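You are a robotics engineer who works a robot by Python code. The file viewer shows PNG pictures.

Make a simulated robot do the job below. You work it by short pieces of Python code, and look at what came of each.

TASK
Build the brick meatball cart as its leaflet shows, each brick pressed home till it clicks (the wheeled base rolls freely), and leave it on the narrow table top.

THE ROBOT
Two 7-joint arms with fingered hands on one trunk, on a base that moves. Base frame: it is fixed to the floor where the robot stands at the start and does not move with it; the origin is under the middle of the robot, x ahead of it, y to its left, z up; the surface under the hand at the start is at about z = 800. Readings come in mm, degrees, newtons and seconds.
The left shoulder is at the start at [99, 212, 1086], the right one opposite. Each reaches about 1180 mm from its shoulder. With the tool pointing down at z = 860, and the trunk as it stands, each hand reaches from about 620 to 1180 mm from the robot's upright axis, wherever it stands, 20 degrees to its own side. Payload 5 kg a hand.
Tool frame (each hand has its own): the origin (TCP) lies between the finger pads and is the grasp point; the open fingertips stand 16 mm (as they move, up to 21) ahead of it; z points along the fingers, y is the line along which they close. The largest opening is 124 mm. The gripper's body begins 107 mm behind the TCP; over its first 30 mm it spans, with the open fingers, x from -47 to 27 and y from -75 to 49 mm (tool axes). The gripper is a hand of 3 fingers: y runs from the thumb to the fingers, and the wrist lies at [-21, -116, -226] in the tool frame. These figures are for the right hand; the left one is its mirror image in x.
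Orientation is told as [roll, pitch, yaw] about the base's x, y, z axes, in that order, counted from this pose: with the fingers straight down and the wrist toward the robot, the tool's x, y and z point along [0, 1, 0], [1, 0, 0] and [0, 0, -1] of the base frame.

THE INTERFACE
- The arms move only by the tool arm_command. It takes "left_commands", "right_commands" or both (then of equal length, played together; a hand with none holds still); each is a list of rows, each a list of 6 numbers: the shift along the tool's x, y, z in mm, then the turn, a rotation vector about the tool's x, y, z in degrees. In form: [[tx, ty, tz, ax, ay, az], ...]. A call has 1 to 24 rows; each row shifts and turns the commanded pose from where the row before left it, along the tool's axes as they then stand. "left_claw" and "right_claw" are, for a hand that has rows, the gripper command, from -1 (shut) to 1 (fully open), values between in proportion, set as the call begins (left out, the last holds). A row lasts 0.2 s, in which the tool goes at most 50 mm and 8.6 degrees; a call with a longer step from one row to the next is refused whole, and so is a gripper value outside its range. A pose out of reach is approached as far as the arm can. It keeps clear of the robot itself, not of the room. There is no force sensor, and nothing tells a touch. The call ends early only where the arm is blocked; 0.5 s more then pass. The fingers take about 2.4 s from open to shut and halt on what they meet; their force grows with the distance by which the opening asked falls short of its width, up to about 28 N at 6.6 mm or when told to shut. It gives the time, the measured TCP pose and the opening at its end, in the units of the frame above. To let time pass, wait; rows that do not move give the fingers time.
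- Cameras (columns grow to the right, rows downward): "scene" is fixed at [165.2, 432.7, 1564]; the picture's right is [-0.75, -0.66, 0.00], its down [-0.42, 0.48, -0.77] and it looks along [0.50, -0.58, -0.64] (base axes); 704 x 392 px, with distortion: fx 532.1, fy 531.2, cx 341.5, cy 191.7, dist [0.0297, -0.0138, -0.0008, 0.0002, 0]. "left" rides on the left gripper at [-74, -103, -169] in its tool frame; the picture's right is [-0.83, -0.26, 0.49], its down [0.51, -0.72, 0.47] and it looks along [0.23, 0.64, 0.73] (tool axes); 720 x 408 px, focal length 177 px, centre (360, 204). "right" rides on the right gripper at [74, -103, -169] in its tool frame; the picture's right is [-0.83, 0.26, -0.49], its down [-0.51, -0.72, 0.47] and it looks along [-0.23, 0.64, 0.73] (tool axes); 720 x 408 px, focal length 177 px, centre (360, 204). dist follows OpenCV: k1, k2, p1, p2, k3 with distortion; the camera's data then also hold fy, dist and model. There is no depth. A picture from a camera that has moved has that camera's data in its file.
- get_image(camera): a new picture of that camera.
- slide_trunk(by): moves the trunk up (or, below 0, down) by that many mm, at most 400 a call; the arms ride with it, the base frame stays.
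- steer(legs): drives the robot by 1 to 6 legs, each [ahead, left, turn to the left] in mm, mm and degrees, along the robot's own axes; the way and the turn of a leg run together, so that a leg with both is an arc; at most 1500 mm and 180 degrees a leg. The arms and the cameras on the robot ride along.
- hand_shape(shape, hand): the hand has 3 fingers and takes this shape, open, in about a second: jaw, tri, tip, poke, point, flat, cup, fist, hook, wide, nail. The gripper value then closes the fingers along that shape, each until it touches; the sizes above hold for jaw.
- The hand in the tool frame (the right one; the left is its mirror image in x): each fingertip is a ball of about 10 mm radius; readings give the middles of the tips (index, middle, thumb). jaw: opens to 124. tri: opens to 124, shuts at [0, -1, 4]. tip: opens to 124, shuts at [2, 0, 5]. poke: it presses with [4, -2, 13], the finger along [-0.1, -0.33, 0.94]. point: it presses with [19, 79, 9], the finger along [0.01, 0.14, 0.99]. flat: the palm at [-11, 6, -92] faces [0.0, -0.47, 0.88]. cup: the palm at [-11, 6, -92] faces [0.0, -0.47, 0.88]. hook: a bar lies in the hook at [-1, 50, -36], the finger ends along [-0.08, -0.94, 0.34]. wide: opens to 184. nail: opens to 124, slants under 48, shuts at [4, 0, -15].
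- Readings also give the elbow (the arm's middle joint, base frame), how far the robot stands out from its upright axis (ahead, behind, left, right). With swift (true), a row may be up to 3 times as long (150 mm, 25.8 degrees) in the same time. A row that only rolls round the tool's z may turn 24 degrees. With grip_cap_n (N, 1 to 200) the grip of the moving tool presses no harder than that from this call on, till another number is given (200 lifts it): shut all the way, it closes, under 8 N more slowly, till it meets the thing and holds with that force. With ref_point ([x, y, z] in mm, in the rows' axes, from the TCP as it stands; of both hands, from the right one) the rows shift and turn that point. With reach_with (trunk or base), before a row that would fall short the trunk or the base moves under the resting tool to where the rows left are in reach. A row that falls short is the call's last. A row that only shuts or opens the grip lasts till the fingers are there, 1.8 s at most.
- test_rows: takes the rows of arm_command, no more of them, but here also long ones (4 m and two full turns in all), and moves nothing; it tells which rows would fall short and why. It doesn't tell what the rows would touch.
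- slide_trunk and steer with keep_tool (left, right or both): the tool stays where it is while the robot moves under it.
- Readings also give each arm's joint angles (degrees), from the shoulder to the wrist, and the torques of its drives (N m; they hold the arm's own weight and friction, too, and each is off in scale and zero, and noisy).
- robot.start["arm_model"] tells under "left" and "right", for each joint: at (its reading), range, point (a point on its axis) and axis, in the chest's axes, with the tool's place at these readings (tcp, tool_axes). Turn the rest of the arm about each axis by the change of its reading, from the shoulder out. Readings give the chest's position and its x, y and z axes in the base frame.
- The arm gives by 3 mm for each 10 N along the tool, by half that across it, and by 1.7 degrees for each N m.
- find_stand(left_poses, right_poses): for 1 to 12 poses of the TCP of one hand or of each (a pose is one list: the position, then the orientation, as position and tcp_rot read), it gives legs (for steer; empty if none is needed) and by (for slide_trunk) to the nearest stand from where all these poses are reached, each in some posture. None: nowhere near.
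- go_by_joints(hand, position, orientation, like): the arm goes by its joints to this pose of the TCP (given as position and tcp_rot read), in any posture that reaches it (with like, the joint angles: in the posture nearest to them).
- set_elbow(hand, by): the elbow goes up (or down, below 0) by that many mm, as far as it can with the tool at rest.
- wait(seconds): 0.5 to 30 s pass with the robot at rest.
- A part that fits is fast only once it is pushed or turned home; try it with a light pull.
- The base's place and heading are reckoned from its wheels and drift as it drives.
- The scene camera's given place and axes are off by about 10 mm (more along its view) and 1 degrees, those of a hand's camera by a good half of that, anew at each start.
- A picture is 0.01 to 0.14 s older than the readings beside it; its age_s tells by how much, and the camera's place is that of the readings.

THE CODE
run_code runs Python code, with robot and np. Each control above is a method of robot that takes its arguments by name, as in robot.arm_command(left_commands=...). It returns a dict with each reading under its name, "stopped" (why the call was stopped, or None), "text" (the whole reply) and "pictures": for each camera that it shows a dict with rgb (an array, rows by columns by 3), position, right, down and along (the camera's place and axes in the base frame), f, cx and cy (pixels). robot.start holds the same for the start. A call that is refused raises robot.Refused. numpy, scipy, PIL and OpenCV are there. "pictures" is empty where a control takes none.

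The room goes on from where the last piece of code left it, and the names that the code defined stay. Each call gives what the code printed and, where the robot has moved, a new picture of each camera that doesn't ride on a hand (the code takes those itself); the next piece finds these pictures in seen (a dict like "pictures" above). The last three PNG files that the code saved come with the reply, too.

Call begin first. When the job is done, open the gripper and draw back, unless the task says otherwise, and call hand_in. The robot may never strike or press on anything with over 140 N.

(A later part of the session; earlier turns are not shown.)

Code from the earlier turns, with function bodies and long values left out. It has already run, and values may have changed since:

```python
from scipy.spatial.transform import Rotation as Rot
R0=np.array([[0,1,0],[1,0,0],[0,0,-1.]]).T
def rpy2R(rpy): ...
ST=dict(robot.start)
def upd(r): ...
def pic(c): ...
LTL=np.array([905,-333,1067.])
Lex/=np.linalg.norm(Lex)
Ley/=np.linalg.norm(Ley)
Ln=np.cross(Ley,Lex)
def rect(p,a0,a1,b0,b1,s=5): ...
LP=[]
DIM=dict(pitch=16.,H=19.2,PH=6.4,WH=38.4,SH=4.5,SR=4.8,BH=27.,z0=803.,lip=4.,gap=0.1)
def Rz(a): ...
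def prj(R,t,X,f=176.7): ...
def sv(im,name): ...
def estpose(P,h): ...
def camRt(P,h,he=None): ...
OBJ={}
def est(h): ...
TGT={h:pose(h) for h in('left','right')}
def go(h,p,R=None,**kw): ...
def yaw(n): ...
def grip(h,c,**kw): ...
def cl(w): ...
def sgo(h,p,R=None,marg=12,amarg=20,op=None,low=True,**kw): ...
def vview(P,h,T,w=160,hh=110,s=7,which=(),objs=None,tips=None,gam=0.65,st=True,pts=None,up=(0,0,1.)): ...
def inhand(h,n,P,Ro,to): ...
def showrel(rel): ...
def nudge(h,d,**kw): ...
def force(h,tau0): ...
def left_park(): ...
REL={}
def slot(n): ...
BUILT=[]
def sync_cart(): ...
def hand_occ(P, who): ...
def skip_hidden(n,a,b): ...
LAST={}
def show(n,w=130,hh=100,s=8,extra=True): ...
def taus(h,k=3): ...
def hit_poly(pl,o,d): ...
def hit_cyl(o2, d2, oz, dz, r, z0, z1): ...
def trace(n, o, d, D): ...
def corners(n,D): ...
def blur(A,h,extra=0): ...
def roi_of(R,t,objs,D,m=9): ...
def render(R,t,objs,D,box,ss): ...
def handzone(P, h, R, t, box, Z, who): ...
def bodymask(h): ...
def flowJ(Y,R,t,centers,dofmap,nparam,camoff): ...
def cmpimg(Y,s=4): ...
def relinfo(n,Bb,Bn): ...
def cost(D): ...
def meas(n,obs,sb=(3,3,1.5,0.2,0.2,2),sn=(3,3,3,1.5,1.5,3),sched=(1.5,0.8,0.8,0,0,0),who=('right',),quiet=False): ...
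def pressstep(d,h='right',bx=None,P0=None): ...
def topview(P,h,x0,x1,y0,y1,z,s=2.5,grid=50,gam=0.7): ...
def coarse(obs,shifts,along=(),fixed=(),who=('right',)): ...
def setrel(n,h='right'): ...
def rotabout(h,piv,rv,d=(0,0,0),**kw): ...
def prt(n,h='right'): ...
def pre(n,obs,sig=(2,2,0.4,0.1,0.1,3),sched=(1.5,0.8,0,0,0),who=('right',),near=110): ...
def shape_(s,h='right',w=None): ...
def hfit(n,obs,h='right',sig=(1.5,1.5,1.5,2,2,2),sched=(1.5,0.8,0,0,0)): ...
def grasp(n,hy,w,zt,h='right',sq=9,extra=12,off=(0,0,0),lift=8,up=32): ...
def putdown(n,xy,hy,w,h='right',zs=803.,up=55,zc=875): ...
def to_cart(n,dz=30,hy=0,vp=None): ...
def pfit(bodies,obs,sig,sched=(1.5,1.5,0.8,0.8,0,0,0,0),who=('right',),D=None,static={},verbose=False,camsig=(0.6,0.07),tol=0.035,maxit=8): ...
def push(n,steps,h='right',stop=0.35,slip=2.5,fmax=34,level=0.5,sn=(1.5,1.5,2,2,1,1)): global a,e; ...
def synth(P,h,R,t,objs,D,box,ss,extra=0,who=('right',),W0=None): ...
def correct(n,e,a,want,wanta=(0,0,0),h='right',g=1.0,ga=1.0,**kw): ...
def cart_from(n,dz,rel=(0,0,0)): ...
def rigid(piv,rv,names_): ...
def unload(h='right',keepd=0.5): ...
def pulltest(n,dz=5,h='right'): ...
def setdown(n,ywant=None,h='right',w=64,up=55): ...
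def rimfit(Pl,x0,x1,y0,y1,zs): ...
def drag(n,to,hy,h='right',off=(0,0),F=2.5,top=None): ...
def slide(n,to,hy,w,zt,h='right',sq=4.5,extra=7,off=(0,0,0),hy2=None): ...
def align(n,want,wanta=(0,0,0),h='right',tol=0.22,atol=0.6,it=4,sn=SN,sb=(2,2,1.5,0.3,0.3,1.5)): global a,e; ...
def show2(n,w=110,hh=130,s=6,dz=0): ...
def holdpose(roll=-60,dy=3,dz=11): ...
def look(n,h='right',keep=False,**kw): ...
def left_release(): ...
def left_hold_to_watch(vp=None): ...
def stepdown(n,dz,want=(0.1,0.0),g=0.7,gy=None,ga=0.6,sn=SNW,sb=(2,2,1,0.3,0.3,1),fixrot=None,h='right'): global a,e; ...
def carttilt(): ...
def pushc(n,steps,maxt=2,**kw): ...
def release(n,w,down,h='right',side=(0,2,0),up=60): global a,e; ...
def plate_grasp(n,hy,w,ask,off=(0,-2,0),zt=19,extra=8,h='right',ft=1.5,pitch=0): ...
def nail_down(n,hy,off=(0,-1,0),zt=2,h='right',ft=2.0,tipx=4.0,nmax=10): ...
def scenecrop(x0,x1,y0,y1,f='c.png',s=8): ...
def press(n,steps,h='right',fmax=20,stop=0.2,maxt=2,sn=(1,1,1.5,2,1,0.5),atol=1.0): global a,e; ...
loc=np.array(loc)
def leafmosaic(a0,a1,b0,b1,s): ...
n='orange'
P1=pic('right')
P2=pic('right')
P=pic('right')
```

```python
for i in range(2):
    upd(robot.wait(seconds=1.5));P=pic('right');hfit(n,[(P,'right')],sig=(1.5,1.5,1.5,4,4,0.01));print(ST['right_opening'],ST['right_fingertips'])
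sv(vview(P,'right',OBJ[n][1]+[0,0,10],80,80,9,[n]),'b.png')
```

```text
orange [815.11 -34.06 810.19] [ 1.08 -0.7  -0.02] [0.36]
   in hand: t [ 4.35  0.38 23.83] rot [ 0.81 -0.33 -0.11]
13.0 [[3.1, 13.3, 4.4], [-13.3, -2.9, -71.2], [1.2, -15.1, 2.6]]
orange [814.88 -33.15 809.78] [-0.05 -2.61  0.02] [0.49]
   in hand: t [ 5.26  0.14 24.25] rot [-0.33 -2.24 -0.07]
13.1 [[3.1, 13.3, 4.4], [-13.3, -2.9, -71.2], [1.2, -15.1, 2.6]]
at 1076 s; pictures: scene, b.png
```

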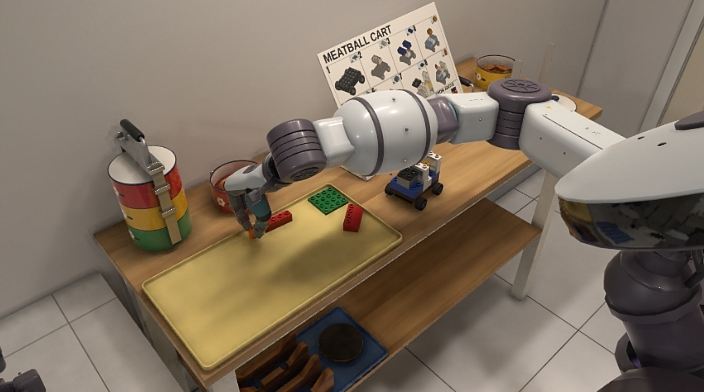

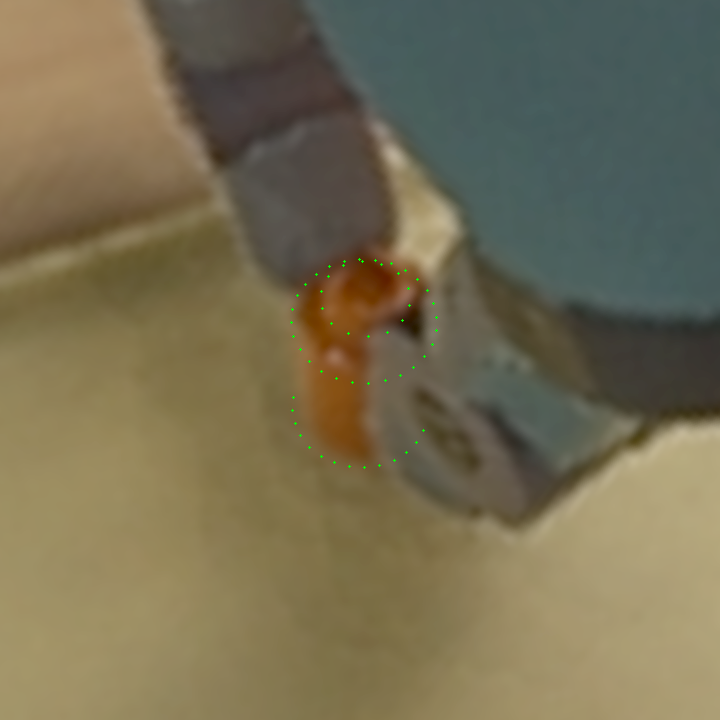

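```python
REL[n]=(R0.T@np.eye(3),np.array([2.8,-0.3,23.5]));OBJ.pop(n)
go('right',[770,-45,860],[0,0,0],step=12,it=0,quiet=True)
go('right',[720,-200,900],[0,0,0],step=18,it=0,quiet=True)
to_cart(n,dz=22)
e,a=look(n,'right',sn=(2,2,2,4,4,0.01),sb=(3,4,1,0.2,0.2,2),sched=(2.5,1.5,0.8,0,0)); prt(n); show2(n,90,90,8,0); print(DIM.get('orange'))
```

```text
target [ 646.34 -329.55  920.86] [-0.05 -0.02  0.69]
left at [ 804.17 -279.9   905.32] [ -4.77 -48.76 -44.57] res [ 0.63 -1.98  3.92] its 0 cmd-p [0. 0. 0.] open 7.1 q [119.  21. -95. 101. -10. -33.  98.]
orange off [-0.9   2.17 21.58] rot [-1.47  7.95  0.35] sd [0.13 0.18 0.09] | cart [ 654.46 -367.33  799.33] [ -0.1  -0.  -89.3] cost [0.38, 0.51]
      F [-1.6 -0.4  1.1] defl [ 0.5 -0.  -0.8] op 13.0 inhand [ 4.4 -1.9 22.5] [-1.3  8.1 -0.1]
None
at 1090 s; pictures: scene, a.png, b.png
```

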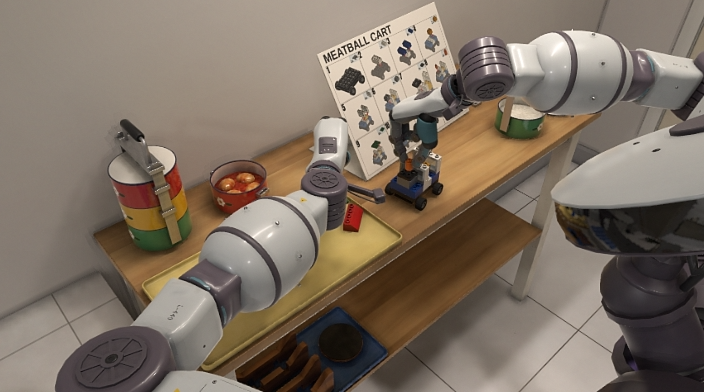

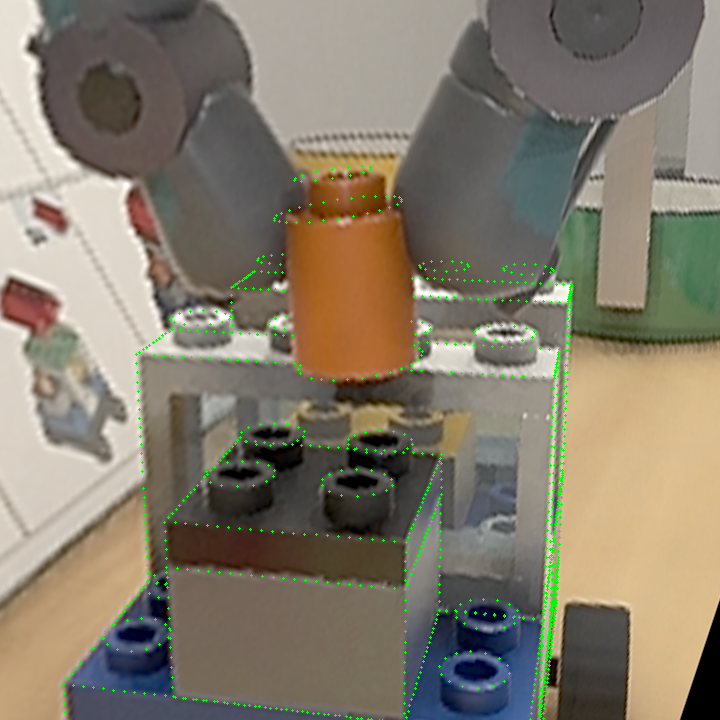

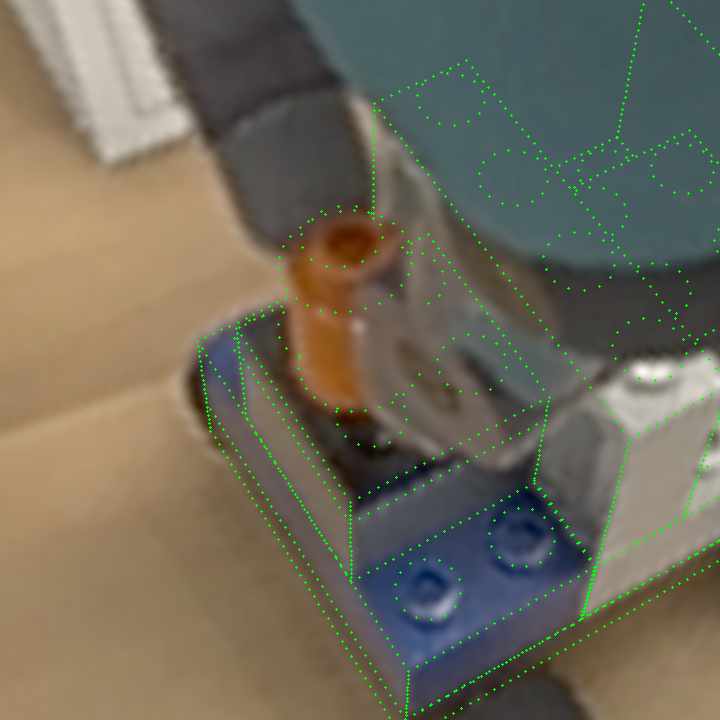

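```python
_handzone=handzone;NOZONE=set()
def handzone(P,h,R,t,box,Z,who): return _handzone(P,h,R,t,box,Z,() if h in NOZONE else who)
NOZONE={'left'}
REL[n]=(R0.T@Rot.from_euler('xyz',[-1,2.6,0],degrees=True).as_matrix(),np.array([3.5,-1.5,22.7]))
for i in range(2):
    e,a=look(n,'right',sn=(1.5,1.5,1.5,2,2,0.01),sb=(1,1,1,0.2,0.2,1),sched=(1.2,0.8,0,0));prt(n)
show2(n,70,70,10,5)
```

```text
orange off [-1.45  2.28 21.66] rot [-1.28  8.66  0.43] sd [0.13 0.17 0.09] | cart [ 654.43 -367.33  799.49] [ -0.12   0.03 -89.31] cost [0.4, 0.5]
      F [-1.6 -0.4  1.1] defl [ 0.5 -0.  -0.8] op 13.0 inhand [ 4.5 -2.5 22.3] [-1.1  8.9 -0. ]
orange off [-1.57  2.34 21.58] rot [-0.39  9.52  0.51] sd [0.13 0.18 0.1 ] | cart [ 654.36 -367.28  799.52] [ -0.11   0.03 -89.31] cost [0.38, 0.5]
      F [-1.6 -0.4  1.1] defl [ 0.5 -0.  -0.8] op 13.0 inhand [ 4.6 -2.6 22.4] [-0.2  9.7  0.1]
at 1090 s; pictures: a.png, b.png
```

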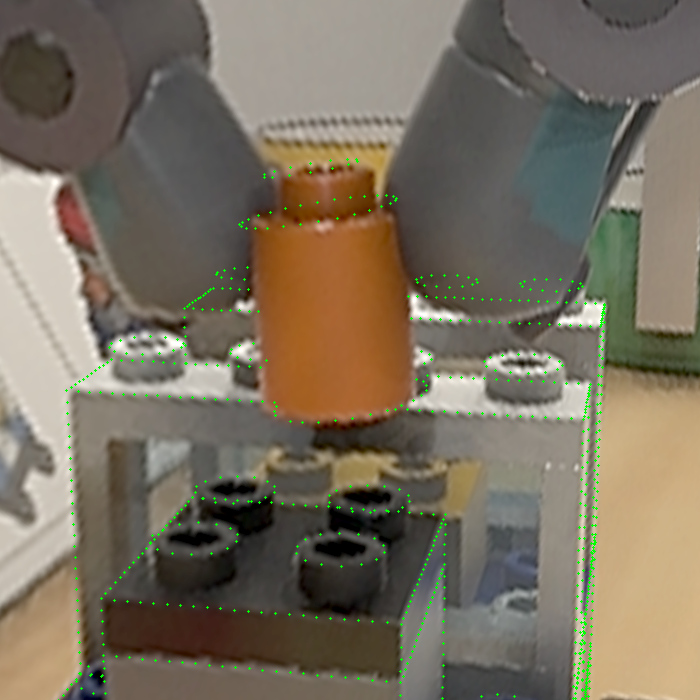

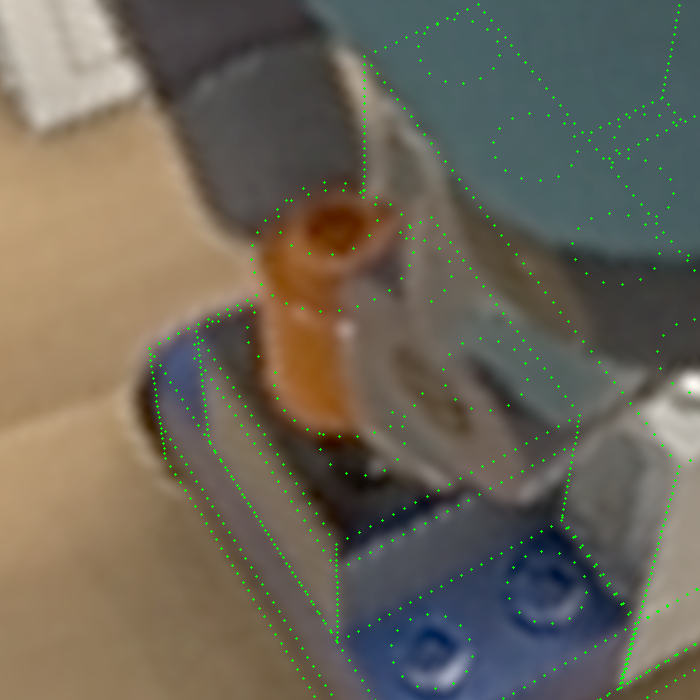

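```python
from scipy.ndimage import map_coordinates
from scipy.optimize import least_squares
def oraxis(x): return Rot.from_rotvec([x[3],x[4],0],degrees=True).as_matrix()
def orpts(x,t,h,r=7.7):
    Ro=oraxis(x);o=Ro.T@(t-x[:3]);az=np.arctan2(o[1],o[0]);al=np.arccos(r/np.hypot(*o[:2]));S=[]
    def add(th,z,rr,nz=0):
        S.append((np.array([rr*np.cos(th),rr*np.sin(th),z]),np.array([np.cos(th)*(1-abs(nz)),np.sin(th)*(1-abs(nz)),nz])))
    for z in np.arange(2.5,17,1.2): add(az-al,z,r)           # picture-left edge
    if h=='left':
        for z in np.arange(2.5,9.5,1.2): add(az+al,z,r)
        for d in np.linspace(-0.8,0.8,9): add(az+d,0,r,-1)
        for z in (20.7,21.7,22.4): add(az-al,z,4.7);add(az+al,z,4.7)
    else:
        for d in np.linspace(-1.2,-0.15,6): add(az+d,0,r,-0.4)
    X=np.array([s[0] for s in S])@Ro.T+x[:3];N=np.array([s[1] for s in S])@Ro.T
    return X,N
def orfit(x0,views,sig=(2,2,2,4,4),it=3):
    x=np.array(x0,float);xp=x.copy()
    for k in range(it):
        data=[]
        for P,h in views:
            R,t=camRt(P,h);I=(P['rgb']/255.)**2.2;Dm=I[...,0]-I[...,1]*1.15 if h=='right' else I[...,0]-I[...,1]*1.1
            X,N=orpts(x,t,h);u=prj(R,t,X);nn=prj(R,t,X+N*0.3)-u
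            # true image normal: perpendicular to the outline for the side edges
            Ro=oraxis(x);loc=(X-x[:3])@Ro;side=np.abs(N@Ro[:,2])<0.05
            tg=np.where(side[:,None],Ro[:,2],np.cross(Ro[:,2],X-x[:3])/7.7);tt=prj(R,t,X+tg*0.3)-u;tt/=np.linalg.norm(tt,axis=1)[:,None]
            n2=np.c_[-tt[:,1],tt[:,0]];n2*=np.sign((n2*nn).sum(1))[:,None]
            px=np.linalg.norm(prj(R,t,X+N)-u,axis=1).mean();L=2.2 if h=='right' else 3.5
            s=np.linspace(-L,L,41);G=u[:,None]+n2[:,None]*s[None,:,None];V=map_coordinates(Dm,[G[...,1],G[...,0]],order=1)
            g=-np.gradient(V,axis=1);g=np.clip(g-0.25*g.max(1,keepdims=True),0,None);w=V[:,:8].mean(1)-V[:,-8:].mean(1)
            off=(g*s).sum(1)/(g.sum(1)+1e-9);good=w>0.35*np.median(w)
            hole=None
            if h=='right':
                hc=prj(R,t,(x[:3]+Ro@np.array([0,0,23.3]))[None])[0];uu,vv=np.meshgrid(np.arange(-3,3.1,0.25)+hc[0],np.arange(-3,3.1,0.25)+hc[1])
                B=map_coordinates(I[...,1]+I[...,2],[vv,uu],order=3);m=np.hypot(uu-hc[0],vv-hc[1])<2.6;ww=np.clip(np.percentile(B[m],45)-B,0,None)*m;hole=np.array([(ww*uu).sum(),(ww*vv).sum()])/ww.sum()
            data.append((R,t,h,u+n2*off[:,None],n2,good,hole))
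        def f(y):
            r=[(y-xp)/np.array(sig)]
            for R,t,h,q,n2,good,hole in data:
                X,N=orpts(y,t,h);r.append(((prj(R,t,X)-q)*n2).sum(1)*good/(0.35 if h=='left' else 0.3))
                if hole is not None: r.append((prj(R,t,(y[:3]+oraxis(y)@np.array([0,0,23.3]))[None])[0]-hole)/0.25)
            return np.concatenate(r)
        o=least_squares(f,x,loss='soft_l1');x=o.x
    LAST['orres']=o.fun;LAST['orsd']=np.sqrt(np.diag(np.linalg.inv(o.jac.T@o.jac)))
    return x
def orlook(keep=False,sig=(1.5,1.5,1.5,3,3)):
    global e,a
    n='orange';P=pic('right');Po=pic('left');p,R=estpose(P,'right')
    if not keep: OBJ[n]=(R@REL[n][0],p+R@REL[n][1])
    Ro,to=OBJ[n]
    meas(n,[(P,'right'),(Po,'left')],sn=(0.02,)*6,sb=(2,2,1,1.5,0.3,1),sched=(0.8,0),quiet=True)
    z=Ro[:,2];x=orfit(np.r_[to,np.degrees([-z[1],z[0]])],[(P,'right'),(Po,'left')],sig);OBJ[n]=(oraxis(x),x[:3]);setrel(n,'right')
    e=x[:3]-slot(n)[1];a=np.r_[x[3:],0]
    print('orange off',e,'rot',a[:2],'sd',LAST['orsd'],'rms',np.sqrt((LAST['orres']**2).mean()).round(2),'| cart',OBJ['base'][1],'tilt',round(carttilt(),2));prt(n)
NOZONE=set()
REL[n]=(R0.T@Rot.from_euler('xyz',[-1,2.6,0],degrees=True).as_matrix(),np.array([3.8,-1.5,22.7]))
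orlook();orlook();show2(n,70,70,10,5)
```

```text
orange off [-0.13  2.12 21.7 ] rot [-1.82 -0.14] sd [0.1  0.17 0.14 1.24 0.48] rms 1.08 | cart [ 653.78 -367.72  799.17] tilt 0.11
      F [-1.6 -0.4  1.1] defl [ 0.5 -0.  -0.8] op 13.0 inhand [ 4.4 -1.2 22.5] [-1.8 -0.1 -1. ]
orange off [-0.19  2.15 21.76] rot [-2.21 -0.21] sd [0.1  0.17 0.14 1.22 0.47] rms 1.19 | cart [ 653.66 -367.37  799.16] tilt 0.1
      F [-1.6 -0.4  1.1] defl [ 0.5 -0.  -0.8] op 13.0 inhand [ 4.3 -1.2 22.5] [-2.2 -0.2 -1. ]
at 1090 s; pictures: a.png, b.png
```

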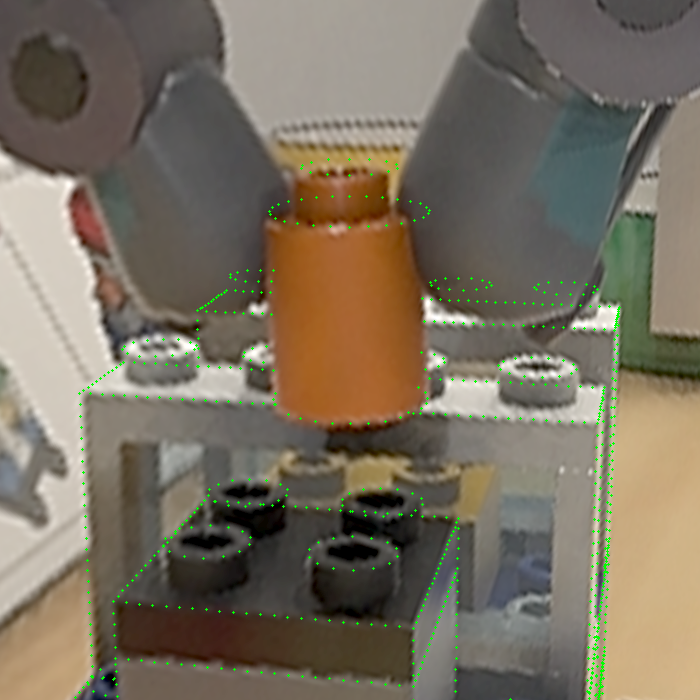

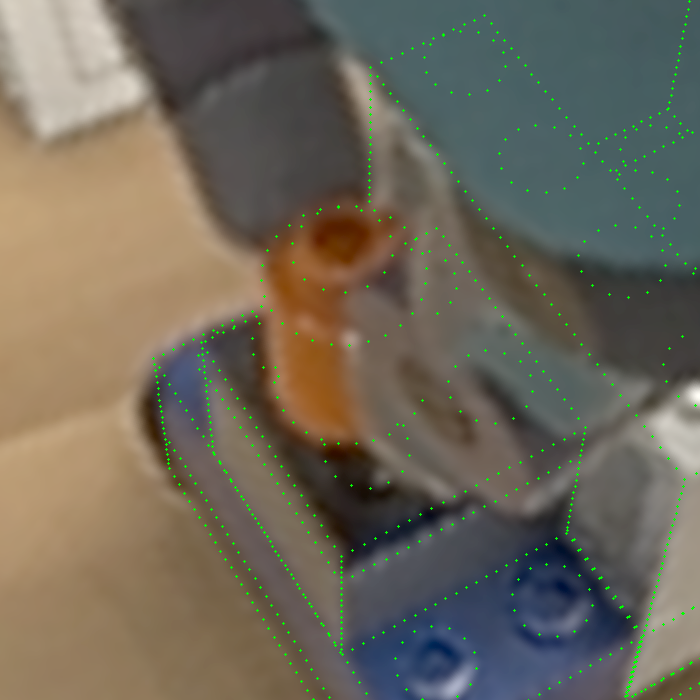

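```python
correct(n,e,a,(0.1,0,8),(0,0,0),ga=0.6,step=5);orlook();tau0=taus('right')
def orstep(dz,want=(0.1,0),g=0.7,keep=False):
    nudge('right',[-(e[0]-want[0])*g,-(e[1]-want[1])*g,-dz]);orlook(keep)
orstep(e[2]-6);orstep(e[2]-5);orstep(1.0);show2(n,70,70,10,5)
```

```text
orange off [-0.81 -0.24 11.09] rot [-1.23 -0.06] sd [0.09 0.17 0.12 1.03 0.45] rms 0.93 | cart [ 653.88 -366.19  798.78] tilt 0.17
      F [-1.5 -0.3  2. ] defl [-0.5  1.1  2.1] op 12.9 inhand [ 4.4 -1.2 22.6] [-2.4 -0.2 -1.1]
orange off [0.05 0.05 4.19] rot [-0.86 -0.1 ] sd [0.1  0.18 0.11 0.99 0.58] rms 1.41 | cart [ 653.48 -367.47  799.46] tilt 0.1
      F [ 1.1  0.5 -0.8] defl [-0.7 -0.5  0.9] op 12.5 inhand [ 5.1 -1.2 22.6] [-2.  -0.3 -1.1]
orange off [-0.14  0.35  5.18] rot [-1.27 -0.03] sd [0.1  0.18 0.11 0.98 0.54] rms 1.33 | cart [ 653.87 -367.01  799.29] tilt 0.13
      F [ 1.3  0.5 -1.6] defl [-0.6  0.1  1.2] op 11.5 inhand [ 4.9 -1.4 22.9] [-2.4 -0.1 -1.1]
orange off [-0.03  0.13  4.04] rot [-0.04  0.44] sd [0.09 0.19 0.12 0.99 0.54] rms 1.22 | cart [ 653.92 -367.15  799.61] tilt 0.12
      F [1.2 0.5 0.8] defl [-0.3 -0.2  1.4] op 11.8 inhand [ 5.  -1.7 22.7] [-1.2  0.3 -1.2]
at 1093 s; pictures: scene, a.png, b.png
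```

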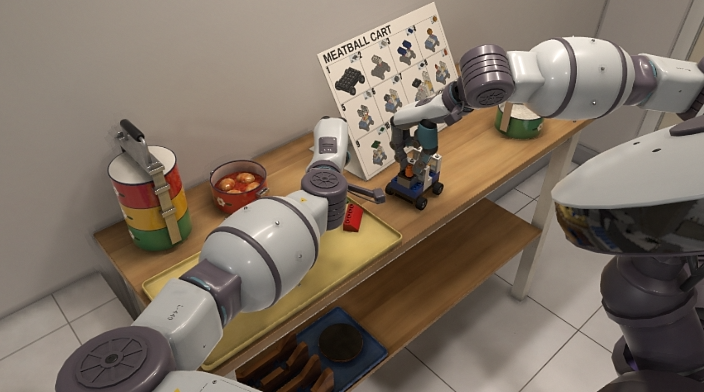

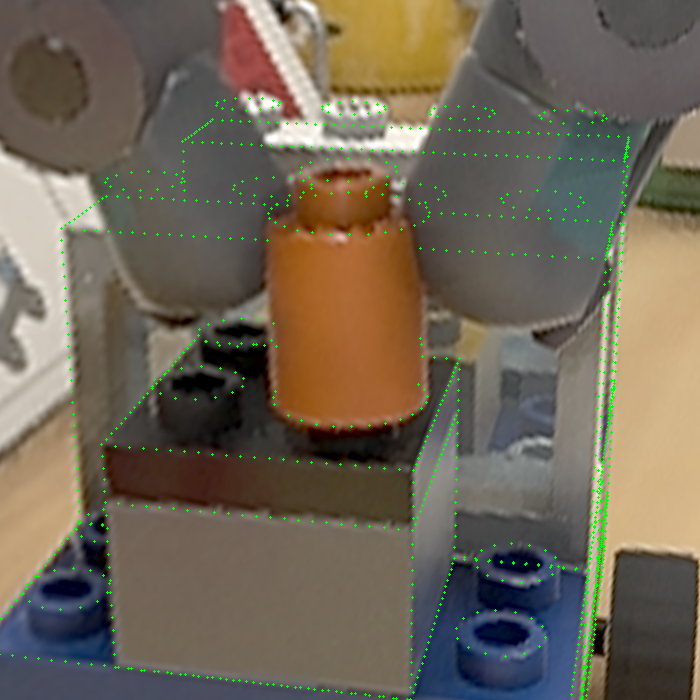

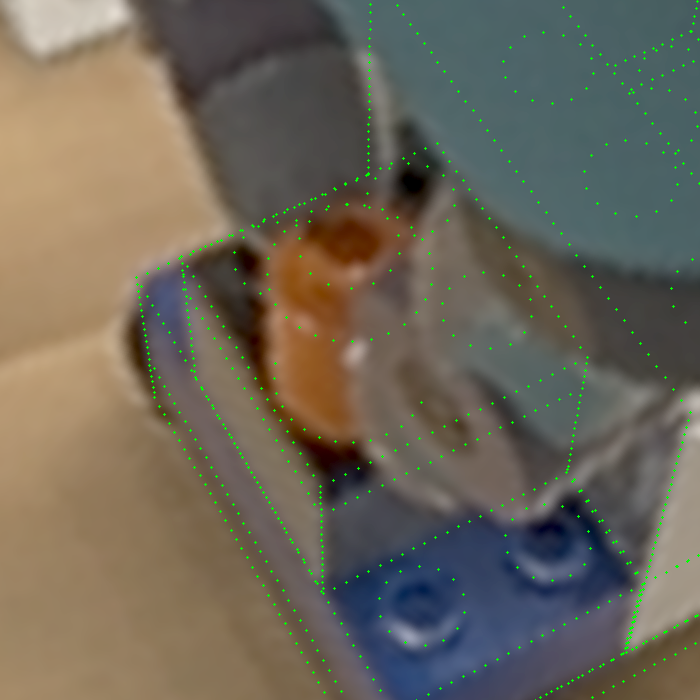

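```python
for i in range(4):
    orstep(1.1,g=0.4 if e[2]>3.7 else 0)
    if carttilt()>1.5 or abs(a[:2]).max()>5 or e[2]<0.5: break
show2(n,70,70,10,5)
```

```text
orange off [0.09 0.04 4.04] rot [-0.7  -1.01] sd [0.1  0.19 0.12 1.07 0.62] rms 0.84 | cart [ 653.69 -367.17  799.81] tilt 0.13
      F [-0.5  0.5  2.6] defl [-0.3 -0.1  2.5] op 11.8 inhand [ 5.1 -1.6 22.5] [-1.9 -1.1 -1.1]
orange off [ 0.15 -0.2   3.61] rot [-0.28 -2.79] sd [0.09 0.18 0.13 1.08 0.53] rms 1.0 | cart [ 653.17 -367.84  798.89] tilt 0.09
      F [ 1.8 -0.1  3.5] defl [-1.2 -1.4  1.9] op 11.8 inhand [ 5.3 -1.  22.4] [-1.5 -2.8 -1. ]
orange off [0.13 0.03 2.4 ] rot [ 0.26 -2.98] sd [0.09 0.18 0.13 1.05 0.52] rms 0.96 | cart [ 653.63 -367.94  798.74] tilt 0.08
      F [0.6 0.5 3.3] defl [-1.3 -1.1  1.9] op 11.8 inhand [ 5.3 -1.  22.4] [-1.  -3.  -1.1]
orange off [ 0.13 -0.02  1.95] rot [ 0.1  -2.68] sd [0.09 0.19 0.12 1.07 0.49] rms 0.94 | cart [ 653.63 -367.85  799.2 ] tilt 0.06
      F [2.3 0.2 3.2] defl [-1.4 -0.9  3.1] op 11.8 inhand [ 5.2 -0.9 22.6] [-1.1 -2.6 -1. ]
at 1095 s; pictures: scene, a.png, b.png
```

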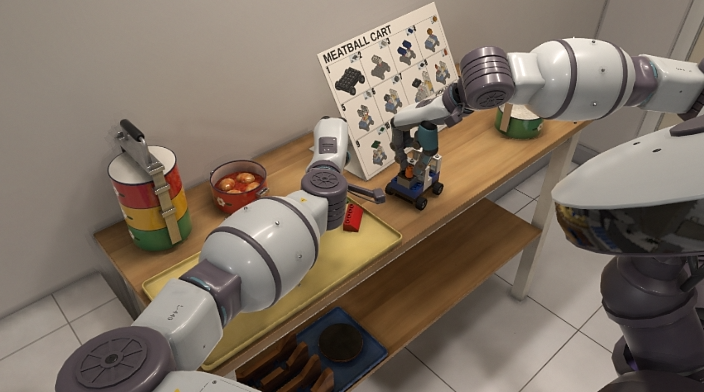

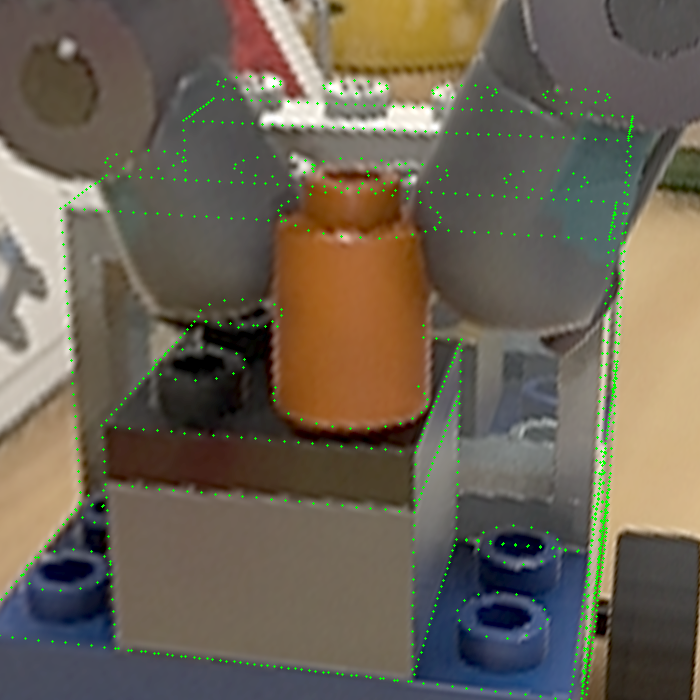

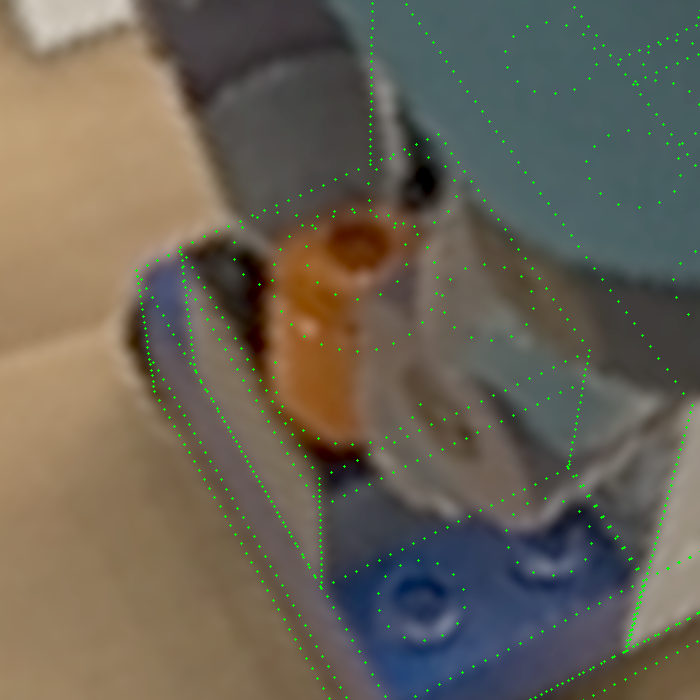

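```python
for i in range(5):
    nudge('right',[-np.radians(a[1])*19*0.6,0,-1.0]);orlook()
    if carttilt()>1.2 or abs(a[:2]).max()>5 or force('right',tau0)[2]>6.5: break
show2(n,70,70,10,5)
```

```text
orange off [0.06 0.14 1.  ] rot [-1.43 -2.53] sd [0.09 0.17 0.12 1.03 0.5 ] rms 0.85 | cart [ 654.48 -366.51  798.77] tilt 0.11
      F [ 0.6 -0.   3.3] defl [-0.8  0.5  2.4] op 12.0 inhand [ 4.9 -1.5 22.1] [-2.6 -2.6 -1. ]
orange off [0.01 0.09 1.11] rot [-2.48 -1.85] sd [0.09 0.17 0.13 1.07 0.55] rms 1.04 | cart [ 654.43 -366.74  798.83] tilt 0.13
      F [-1.6  0.   4.8] defl [-1.   0.6  3. ] op 11.9 inhand [ 4.6 -2.  21.9] [-3.7 -1.8 -1.1]
orange off [0.04 0.07 0.87] rot [-1.35 -0.67] sd [0.1  0.18 0.12 1.04 0.65] rms 1.53 | cart [ 654.13 -366.48  799.02] tilt 0.08
      F [-2.6  0.8  6.7] defl [-0.8  0.6  3.6] op 12.9 inhand [ 5.  -2.4 21.5] [-2.5 -0.7 -1.1]
at 1097 s; pictures: scene, a.png, b.png
```

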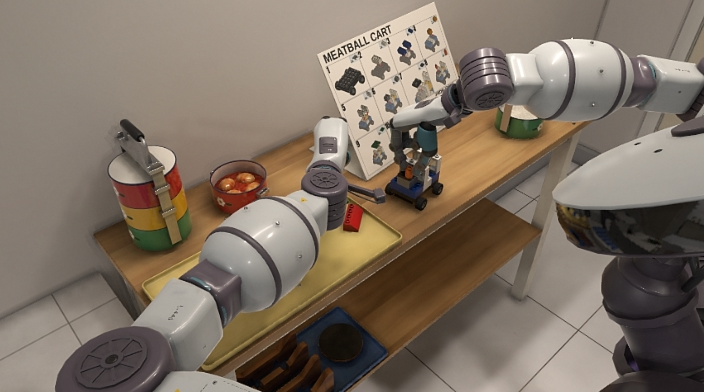

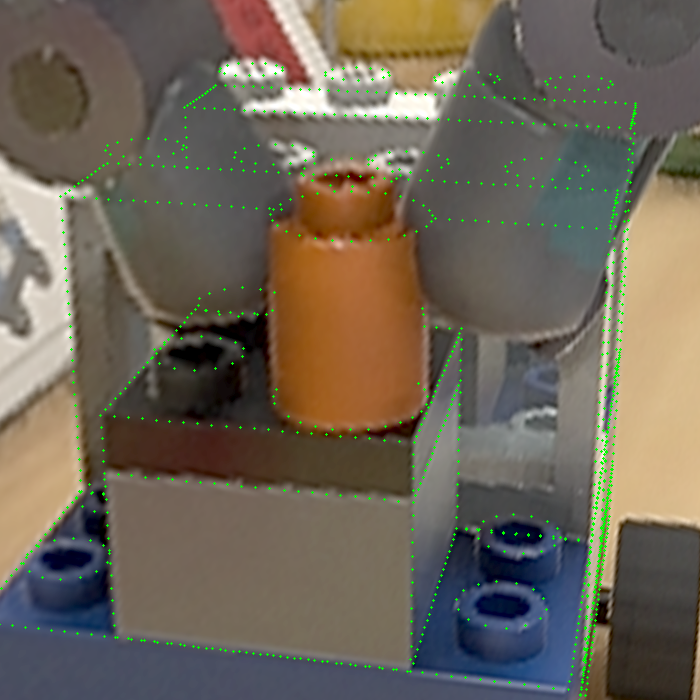

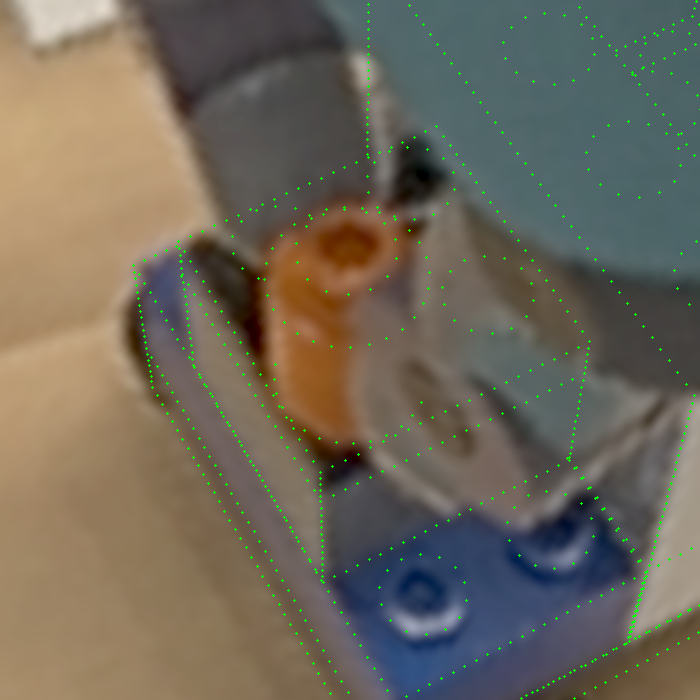

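```python
unload();grip('right',cl(17));grip('right',cl(30));nudge('right',[0,0,8],step=4);nudge('right',[0,0,45],step=10)
OBJ[n]=slot(n);obs=[(pic('right'),'right'),(pic('left'),'left')]
e,a=meas(n,obs,sn=(1,1,1.5,0.5,0.5,0.01),sb=(3,4,1,0.2,0.2,2),sched=(1.5,0.8,0,0))
x=orfit(np.r_[OBJ[n][1],0,0],obs);print(x[:3]-slot(n)[1],x[3:])
OBJ[n]=slot(n);show2(n,60,60,12,10)
```

```text
right open 16.4 [[2.0, 15.6, 5.2], [-12.7, -4.1, -67.9], [0.5, -16.3, 3.5]]
right open 33.3 [[0.9, 24.8, 5.8], [-13.1, -5.3, -57.0], [-0.9, -24.9, 3.8]]
orange off [ 0.1  -0.32  0.22] rot [-0.87  0.7   1.59] sd [0.11 0.17 0.08] | cart [ 654.52 -366.56  798.57] [ -0.08   0.01 -90.77] cost [0.42, 0.45]
[ 0.1  -0.25  0.63] [-0.49  0.95]
at 1105 s; pictures: scene, a.png, b.png
```

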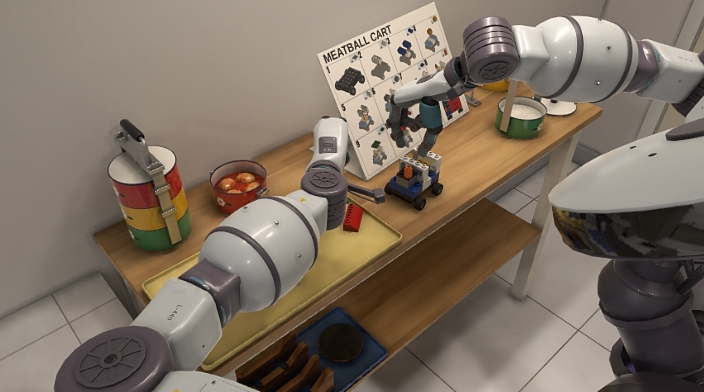

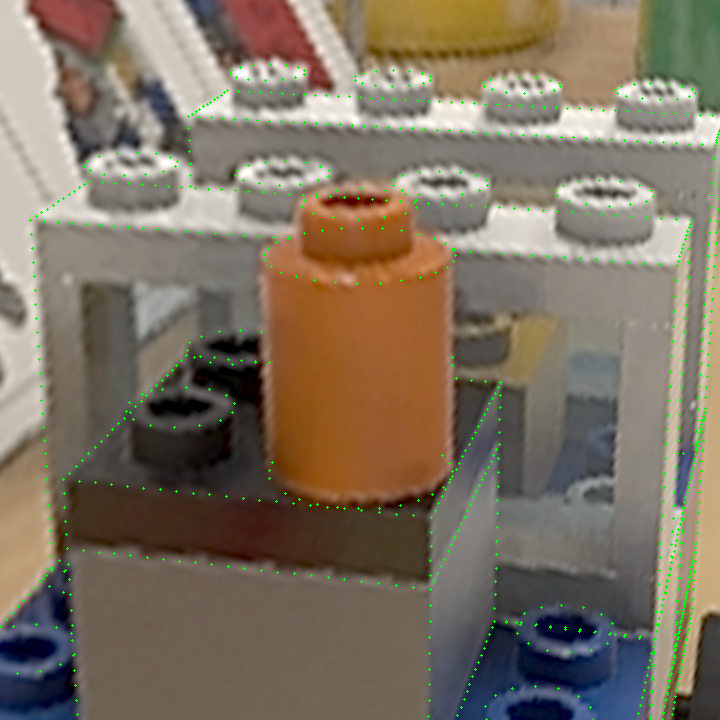

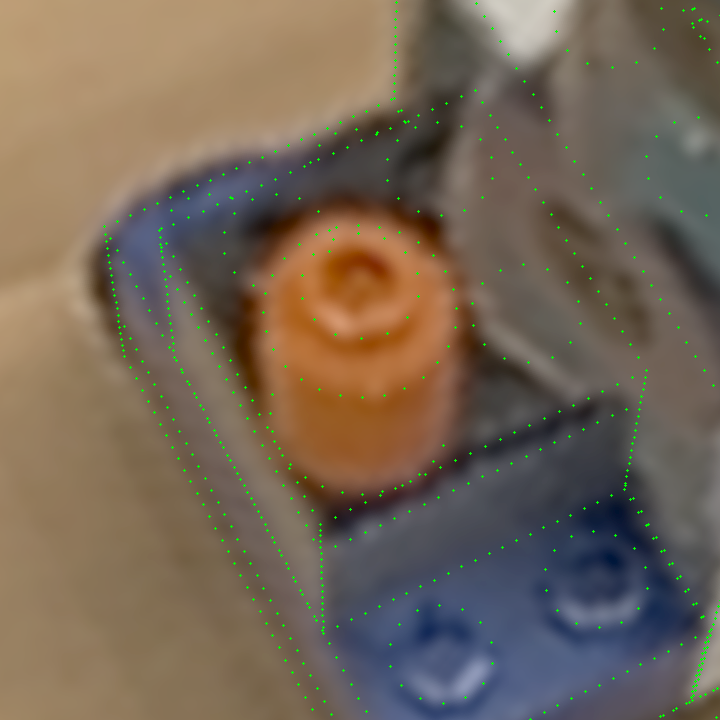

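```python
BUILT.append(n)
left_park();n='green'
sgo('right',TGT['right'][0]+[0,10,20],it=0,quiet=True)
grip('right',1);shape_('nail','right',31)
sgo('right',[735,-170,915],[0,0,0],it=0,quiet=True);upd(robot.wait(seconds=0.5));P1=pic('right')
sgo('right',[778,-222,860],[0,0,33],it=1);upd(robot.wait(seconds=0.5));P2=pic('right')
pre(n,[(P1,'right'),(P2,'right')]);pre('redB',[(P1,'right'),(P2,'right')])
sv(topview(P1,'right',630,850,-300,-140,812,s=4,grid=20),'a.png');sv(vview(P2,'right',OBJ[n][1]+[-15,0,0],160,140,5.5,[n,'redB']),'b.png');print(ST['right_fingertips'])
```

```text
left at [ 698.58  427.15 1008.57] [ -0.28 -15.3  -20.22] res [-1.42 -2.85 -1.43] its 0 cmd-p [0. 0. 0.] open 7.1 q [147.  88. -97. 116.  88. -50.  12.]
right open 112.3 [[-0.6, 70.6, 3.5], [-13.1, -5.3, -57.0], [-0.3, -73.3, 2.9]]
nail 112.3 [[-0.6, 70.6, 3.5], [-13.1, -5.3, -57.0], [-0.3, -73.3, 2.9]]
right open 30.5 [[3.8, 25.1, -14.0], [-13.1, -5.3, -57.0], [3.0, -26.2, -16.4]]
right at [ 778.15 -222.72  859.64] [ 0.1  -0.05 32.93] res [ 0.15 -0.72 -0.36] its 1 cmd-p [ 0.79  0.82 -0.06] open 30.5 q [117.  59. -78. 108.  76. -59.  17.]
green [ 776.71 -219.29  802.58] [-0.01  0.01 -9.62] [0.49, 0.54]
redB [ 694.98 -206.55  802.61] [  0.02   0.01 -60.08] [0.71, 0.37]
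[[3.8, 25.1, -14.0], [-13.1, -5.3, -57.0], [2.5, -26.7, -15.9]]
at 1126 s; pictures: scene, a.png, b.png
```

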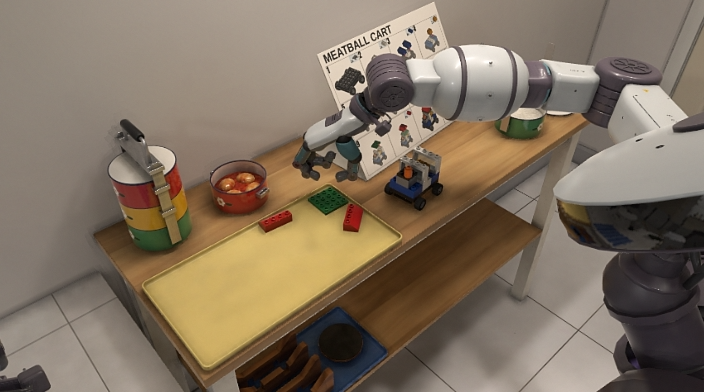

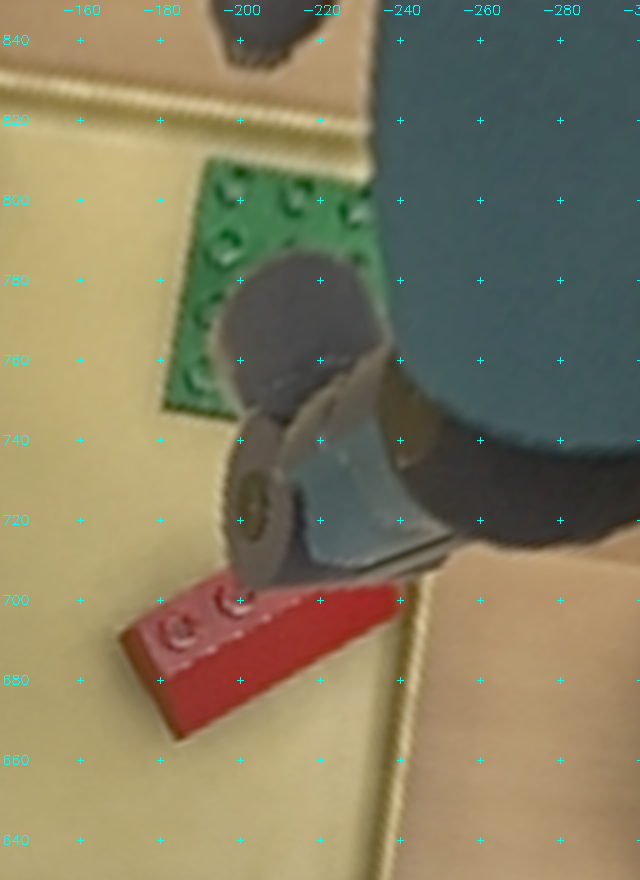

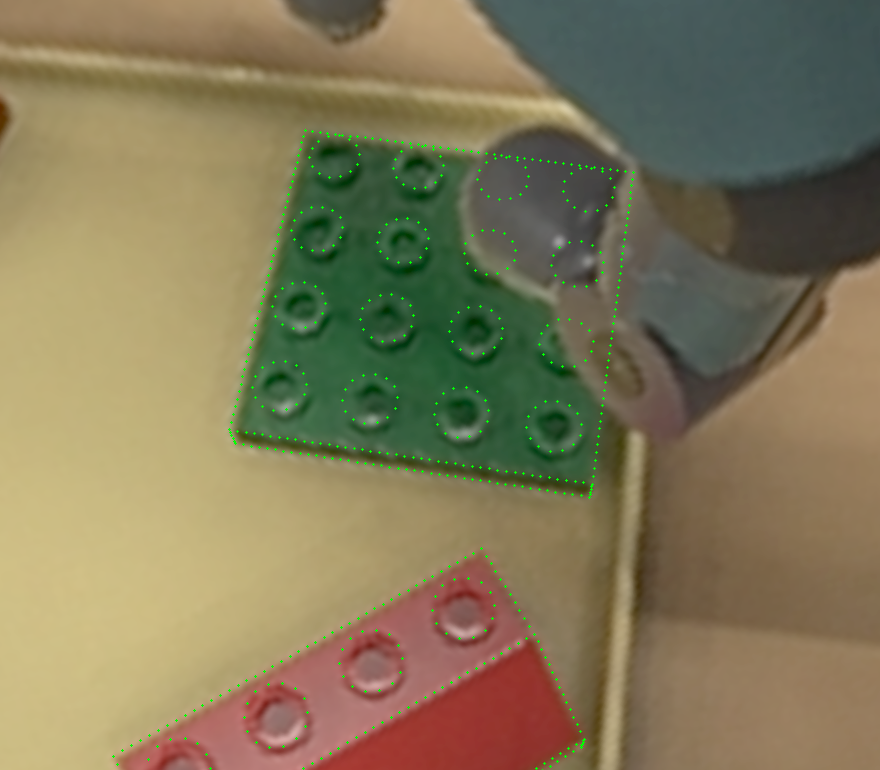

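```python
hy=yaw(n)+45-1.7;R=rpy2R([0,0,hy]);c=OBJ[n][1]-R@np.array([3.4,-0.7,0])
go('right',[c[0],c[1],826],R,it=2,step=12,quiet=True)
P=go('right',[c[0],c[1],813.5],step=4,it=4,tol=0.4)
pre(n,[(P,'right')],sig=(1,1,0.2,0.1,0.1,1));p,Re=estpose(P,'right');print('plate in hand',Re.T@(OBJ[n][1]-p))
t0=taus('right')
for i in range(9):
    p,Re,P=est('right');err=OBJ[n][1]-Re@np.array([3.4,-0.7,0])-p
    nudge('right',[err[0]*0.5,err[1]*0.5,-1.0]);p,Re,P=est('right');F=force('right',t0);print('  z',round(p[2],1),'tgt',round(TGT['right'][0][2],1),'F',F.round(1),(Re.T@(OBJ[n][1]-p)).round(1),ST['right_fingertips'])
    if F[2]>2 and p[2]-TGT['right'][0][2]>0.8: break
sv(vview(P,'right',OBJ[n][1]+[0,0,6],100,100,8,[n]),'b.png');scenecrop(285,375,155,235,s=9)
```

```text
right at [ 778.67 -222.27  813.35] [ 0.   -0.08 33.83] res [-0.52 -0.54 -0.15] its 4 cmd-p [-0.57 -0.68  0.32] open 30.5 q [113.  59. -79. 107.  74. -56.  16.]
green [ 776.88 -219.57  802.53] [ -0.01   0.01 -10.15] [0.54]
plate in hand [ 3.23  0.01 10.82]
  z 811.8 tgt 812.5 F [-0.3 -0.  -1. ] [ 3.  -0.9  9.2] [[3.8, 25.1, -14.0], [-13.1, -5.3, -57.0], [2.5, -26.7, -15.9]]
  z 810.4 tgt 811.5 F [-0.   0.5 -0.5] [ 2.7 -0.9  7.8] [[3.8, 25.1, -14.0], [-13.1, -5.3, -57.0], [2.5, -26.7, -15.9]]
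  z 811.0 tgt 810.5 F [-1.1  0.2  1.4] [3.1 0.2 8.5] [[3.8, 25.1, -14.0], [-13.1, -5.3, -57.0], [2.5, -26.7, -15.9]]
  z 809.8 tgt 809.5 F [-0.1  0.6 -0.5] [ 3.8 -1.5  7.3] [[3.8, 25.1, -14.0], [-13.1, -5.3, -57.0], [2.5, -26.7, -15.9]]
  z 809.3 tgt 808.5 F [ 0.4  0.9 -0.3] [ 3.8 -1.2  6.7] [[3.8, 25.1, -14.0], [-13.1, -5.3, -57.0], [2.5, -26.7, -15.9]]
  z 808.0 tgt 807.5 F [-0.2  0.3  2.3] [ 3.4 -0.1  5.5] [[3.6, 24.6, -14.8], [-13.1, -5.3, -57.0], [2.4, -25.9, -16.9]]
  z 808.1 tgt 806.5 F [-1.1  1.5  2.9] [ 3.9 -0.2  5.6] [[5.2, 25.6, -14.1], [-13.1, -5.3, -57.0], [2.4, -25.9, -16.9]]
at 1135 s; pictures: scene, b.png, c.png
```

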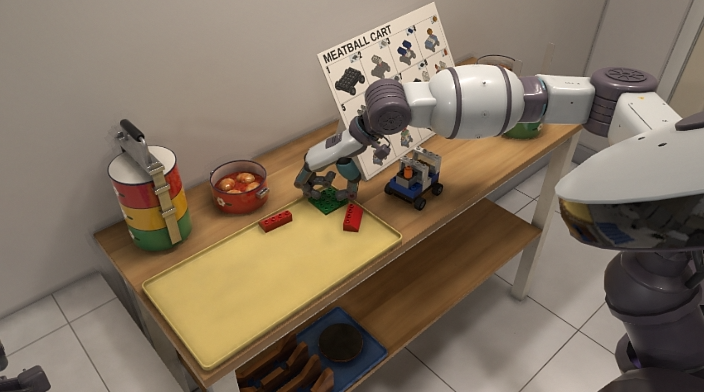

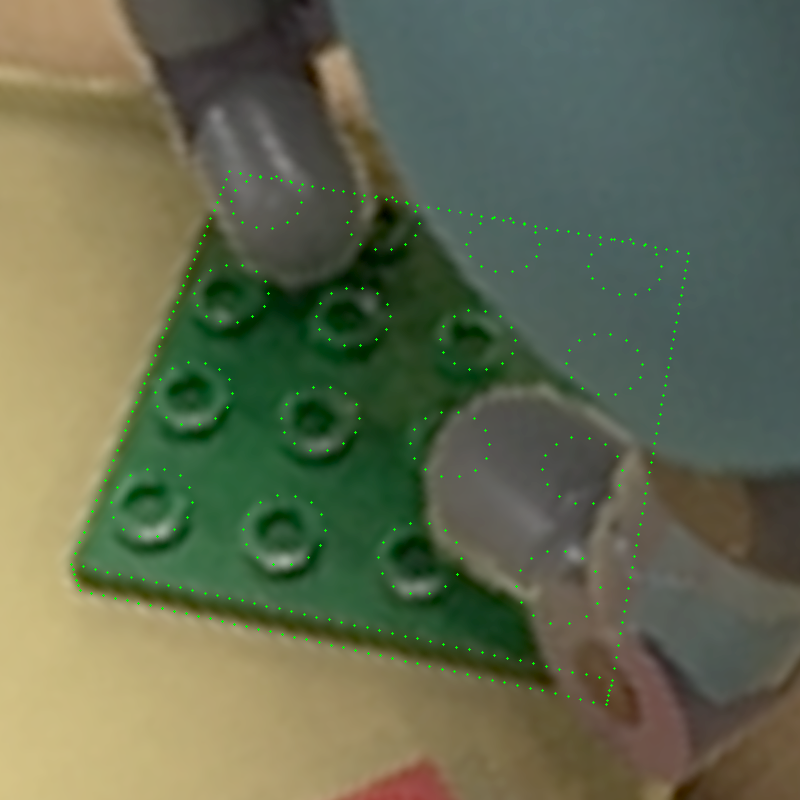

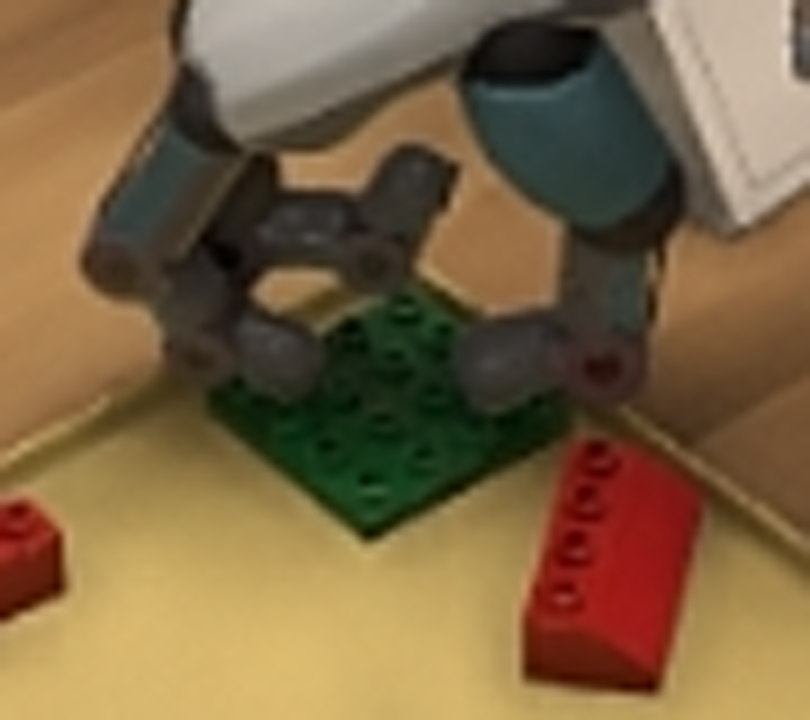

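```python
grip('right',-1,grip_cap_n=5);P=pic('right');p,Re=estpose(P,'right');print('z',p[2],'F',force('right',t0).round(1))
pre(n,[(P,'right')],sig=(1,1,0.2,0.1,0.1,2));REL[n]=inhand('right',n,P,*OBJ[n]);showrel(REL[n])
sv(vview(P,'right',OBJ[n][1]+[0,0,6],100,100,8,[n]),'a.png')
nudge('right',[0,0,7],step=3);upd(robot.wait(seconds=1));P=pic('right');hfit(n,[(P,'right')],sig=(2,2,3,5,5,3),sched=(2.5,1.5,0.8,0,0));print(ST['right_opening'],ST['right_fingertips'])
sv(vview(P,'right',OBJ[n][1]+[0,0,6],100,100,8,[n]),'b.png');scenecrop(285,375,155,235,s=9)
```

```text
right open 23.1 [[4.7, 21.2, -14.8], [-12.9, -4.9, -68.6], [3.1, -23.2, -15.9]]
z 807.7627800242989 F [-0.1  0.3  3.2]
green [ 776.31 -220.31  802.46] [ -0.02  -0.01 -10.47] [0.61]
   in hand: t [ 3.74 -1.43  5.3 ] rot [ -0.15   0.05 -44.3 ]
green [ 773.55 -220.    806.02] [ 2.22  4.19 -8.91] [0.79]
   in hand: t [ 5.97 -2.79  8.42] rot [  2.19   4.23 -42.78]
23.3 [[3.6, 20.4, -14.5], [-12.5, -4.0, -63.9], [3.1, -23.2, -15.9]]
at 1139 s; pictures: scene, a.png, b.png, c.png
```

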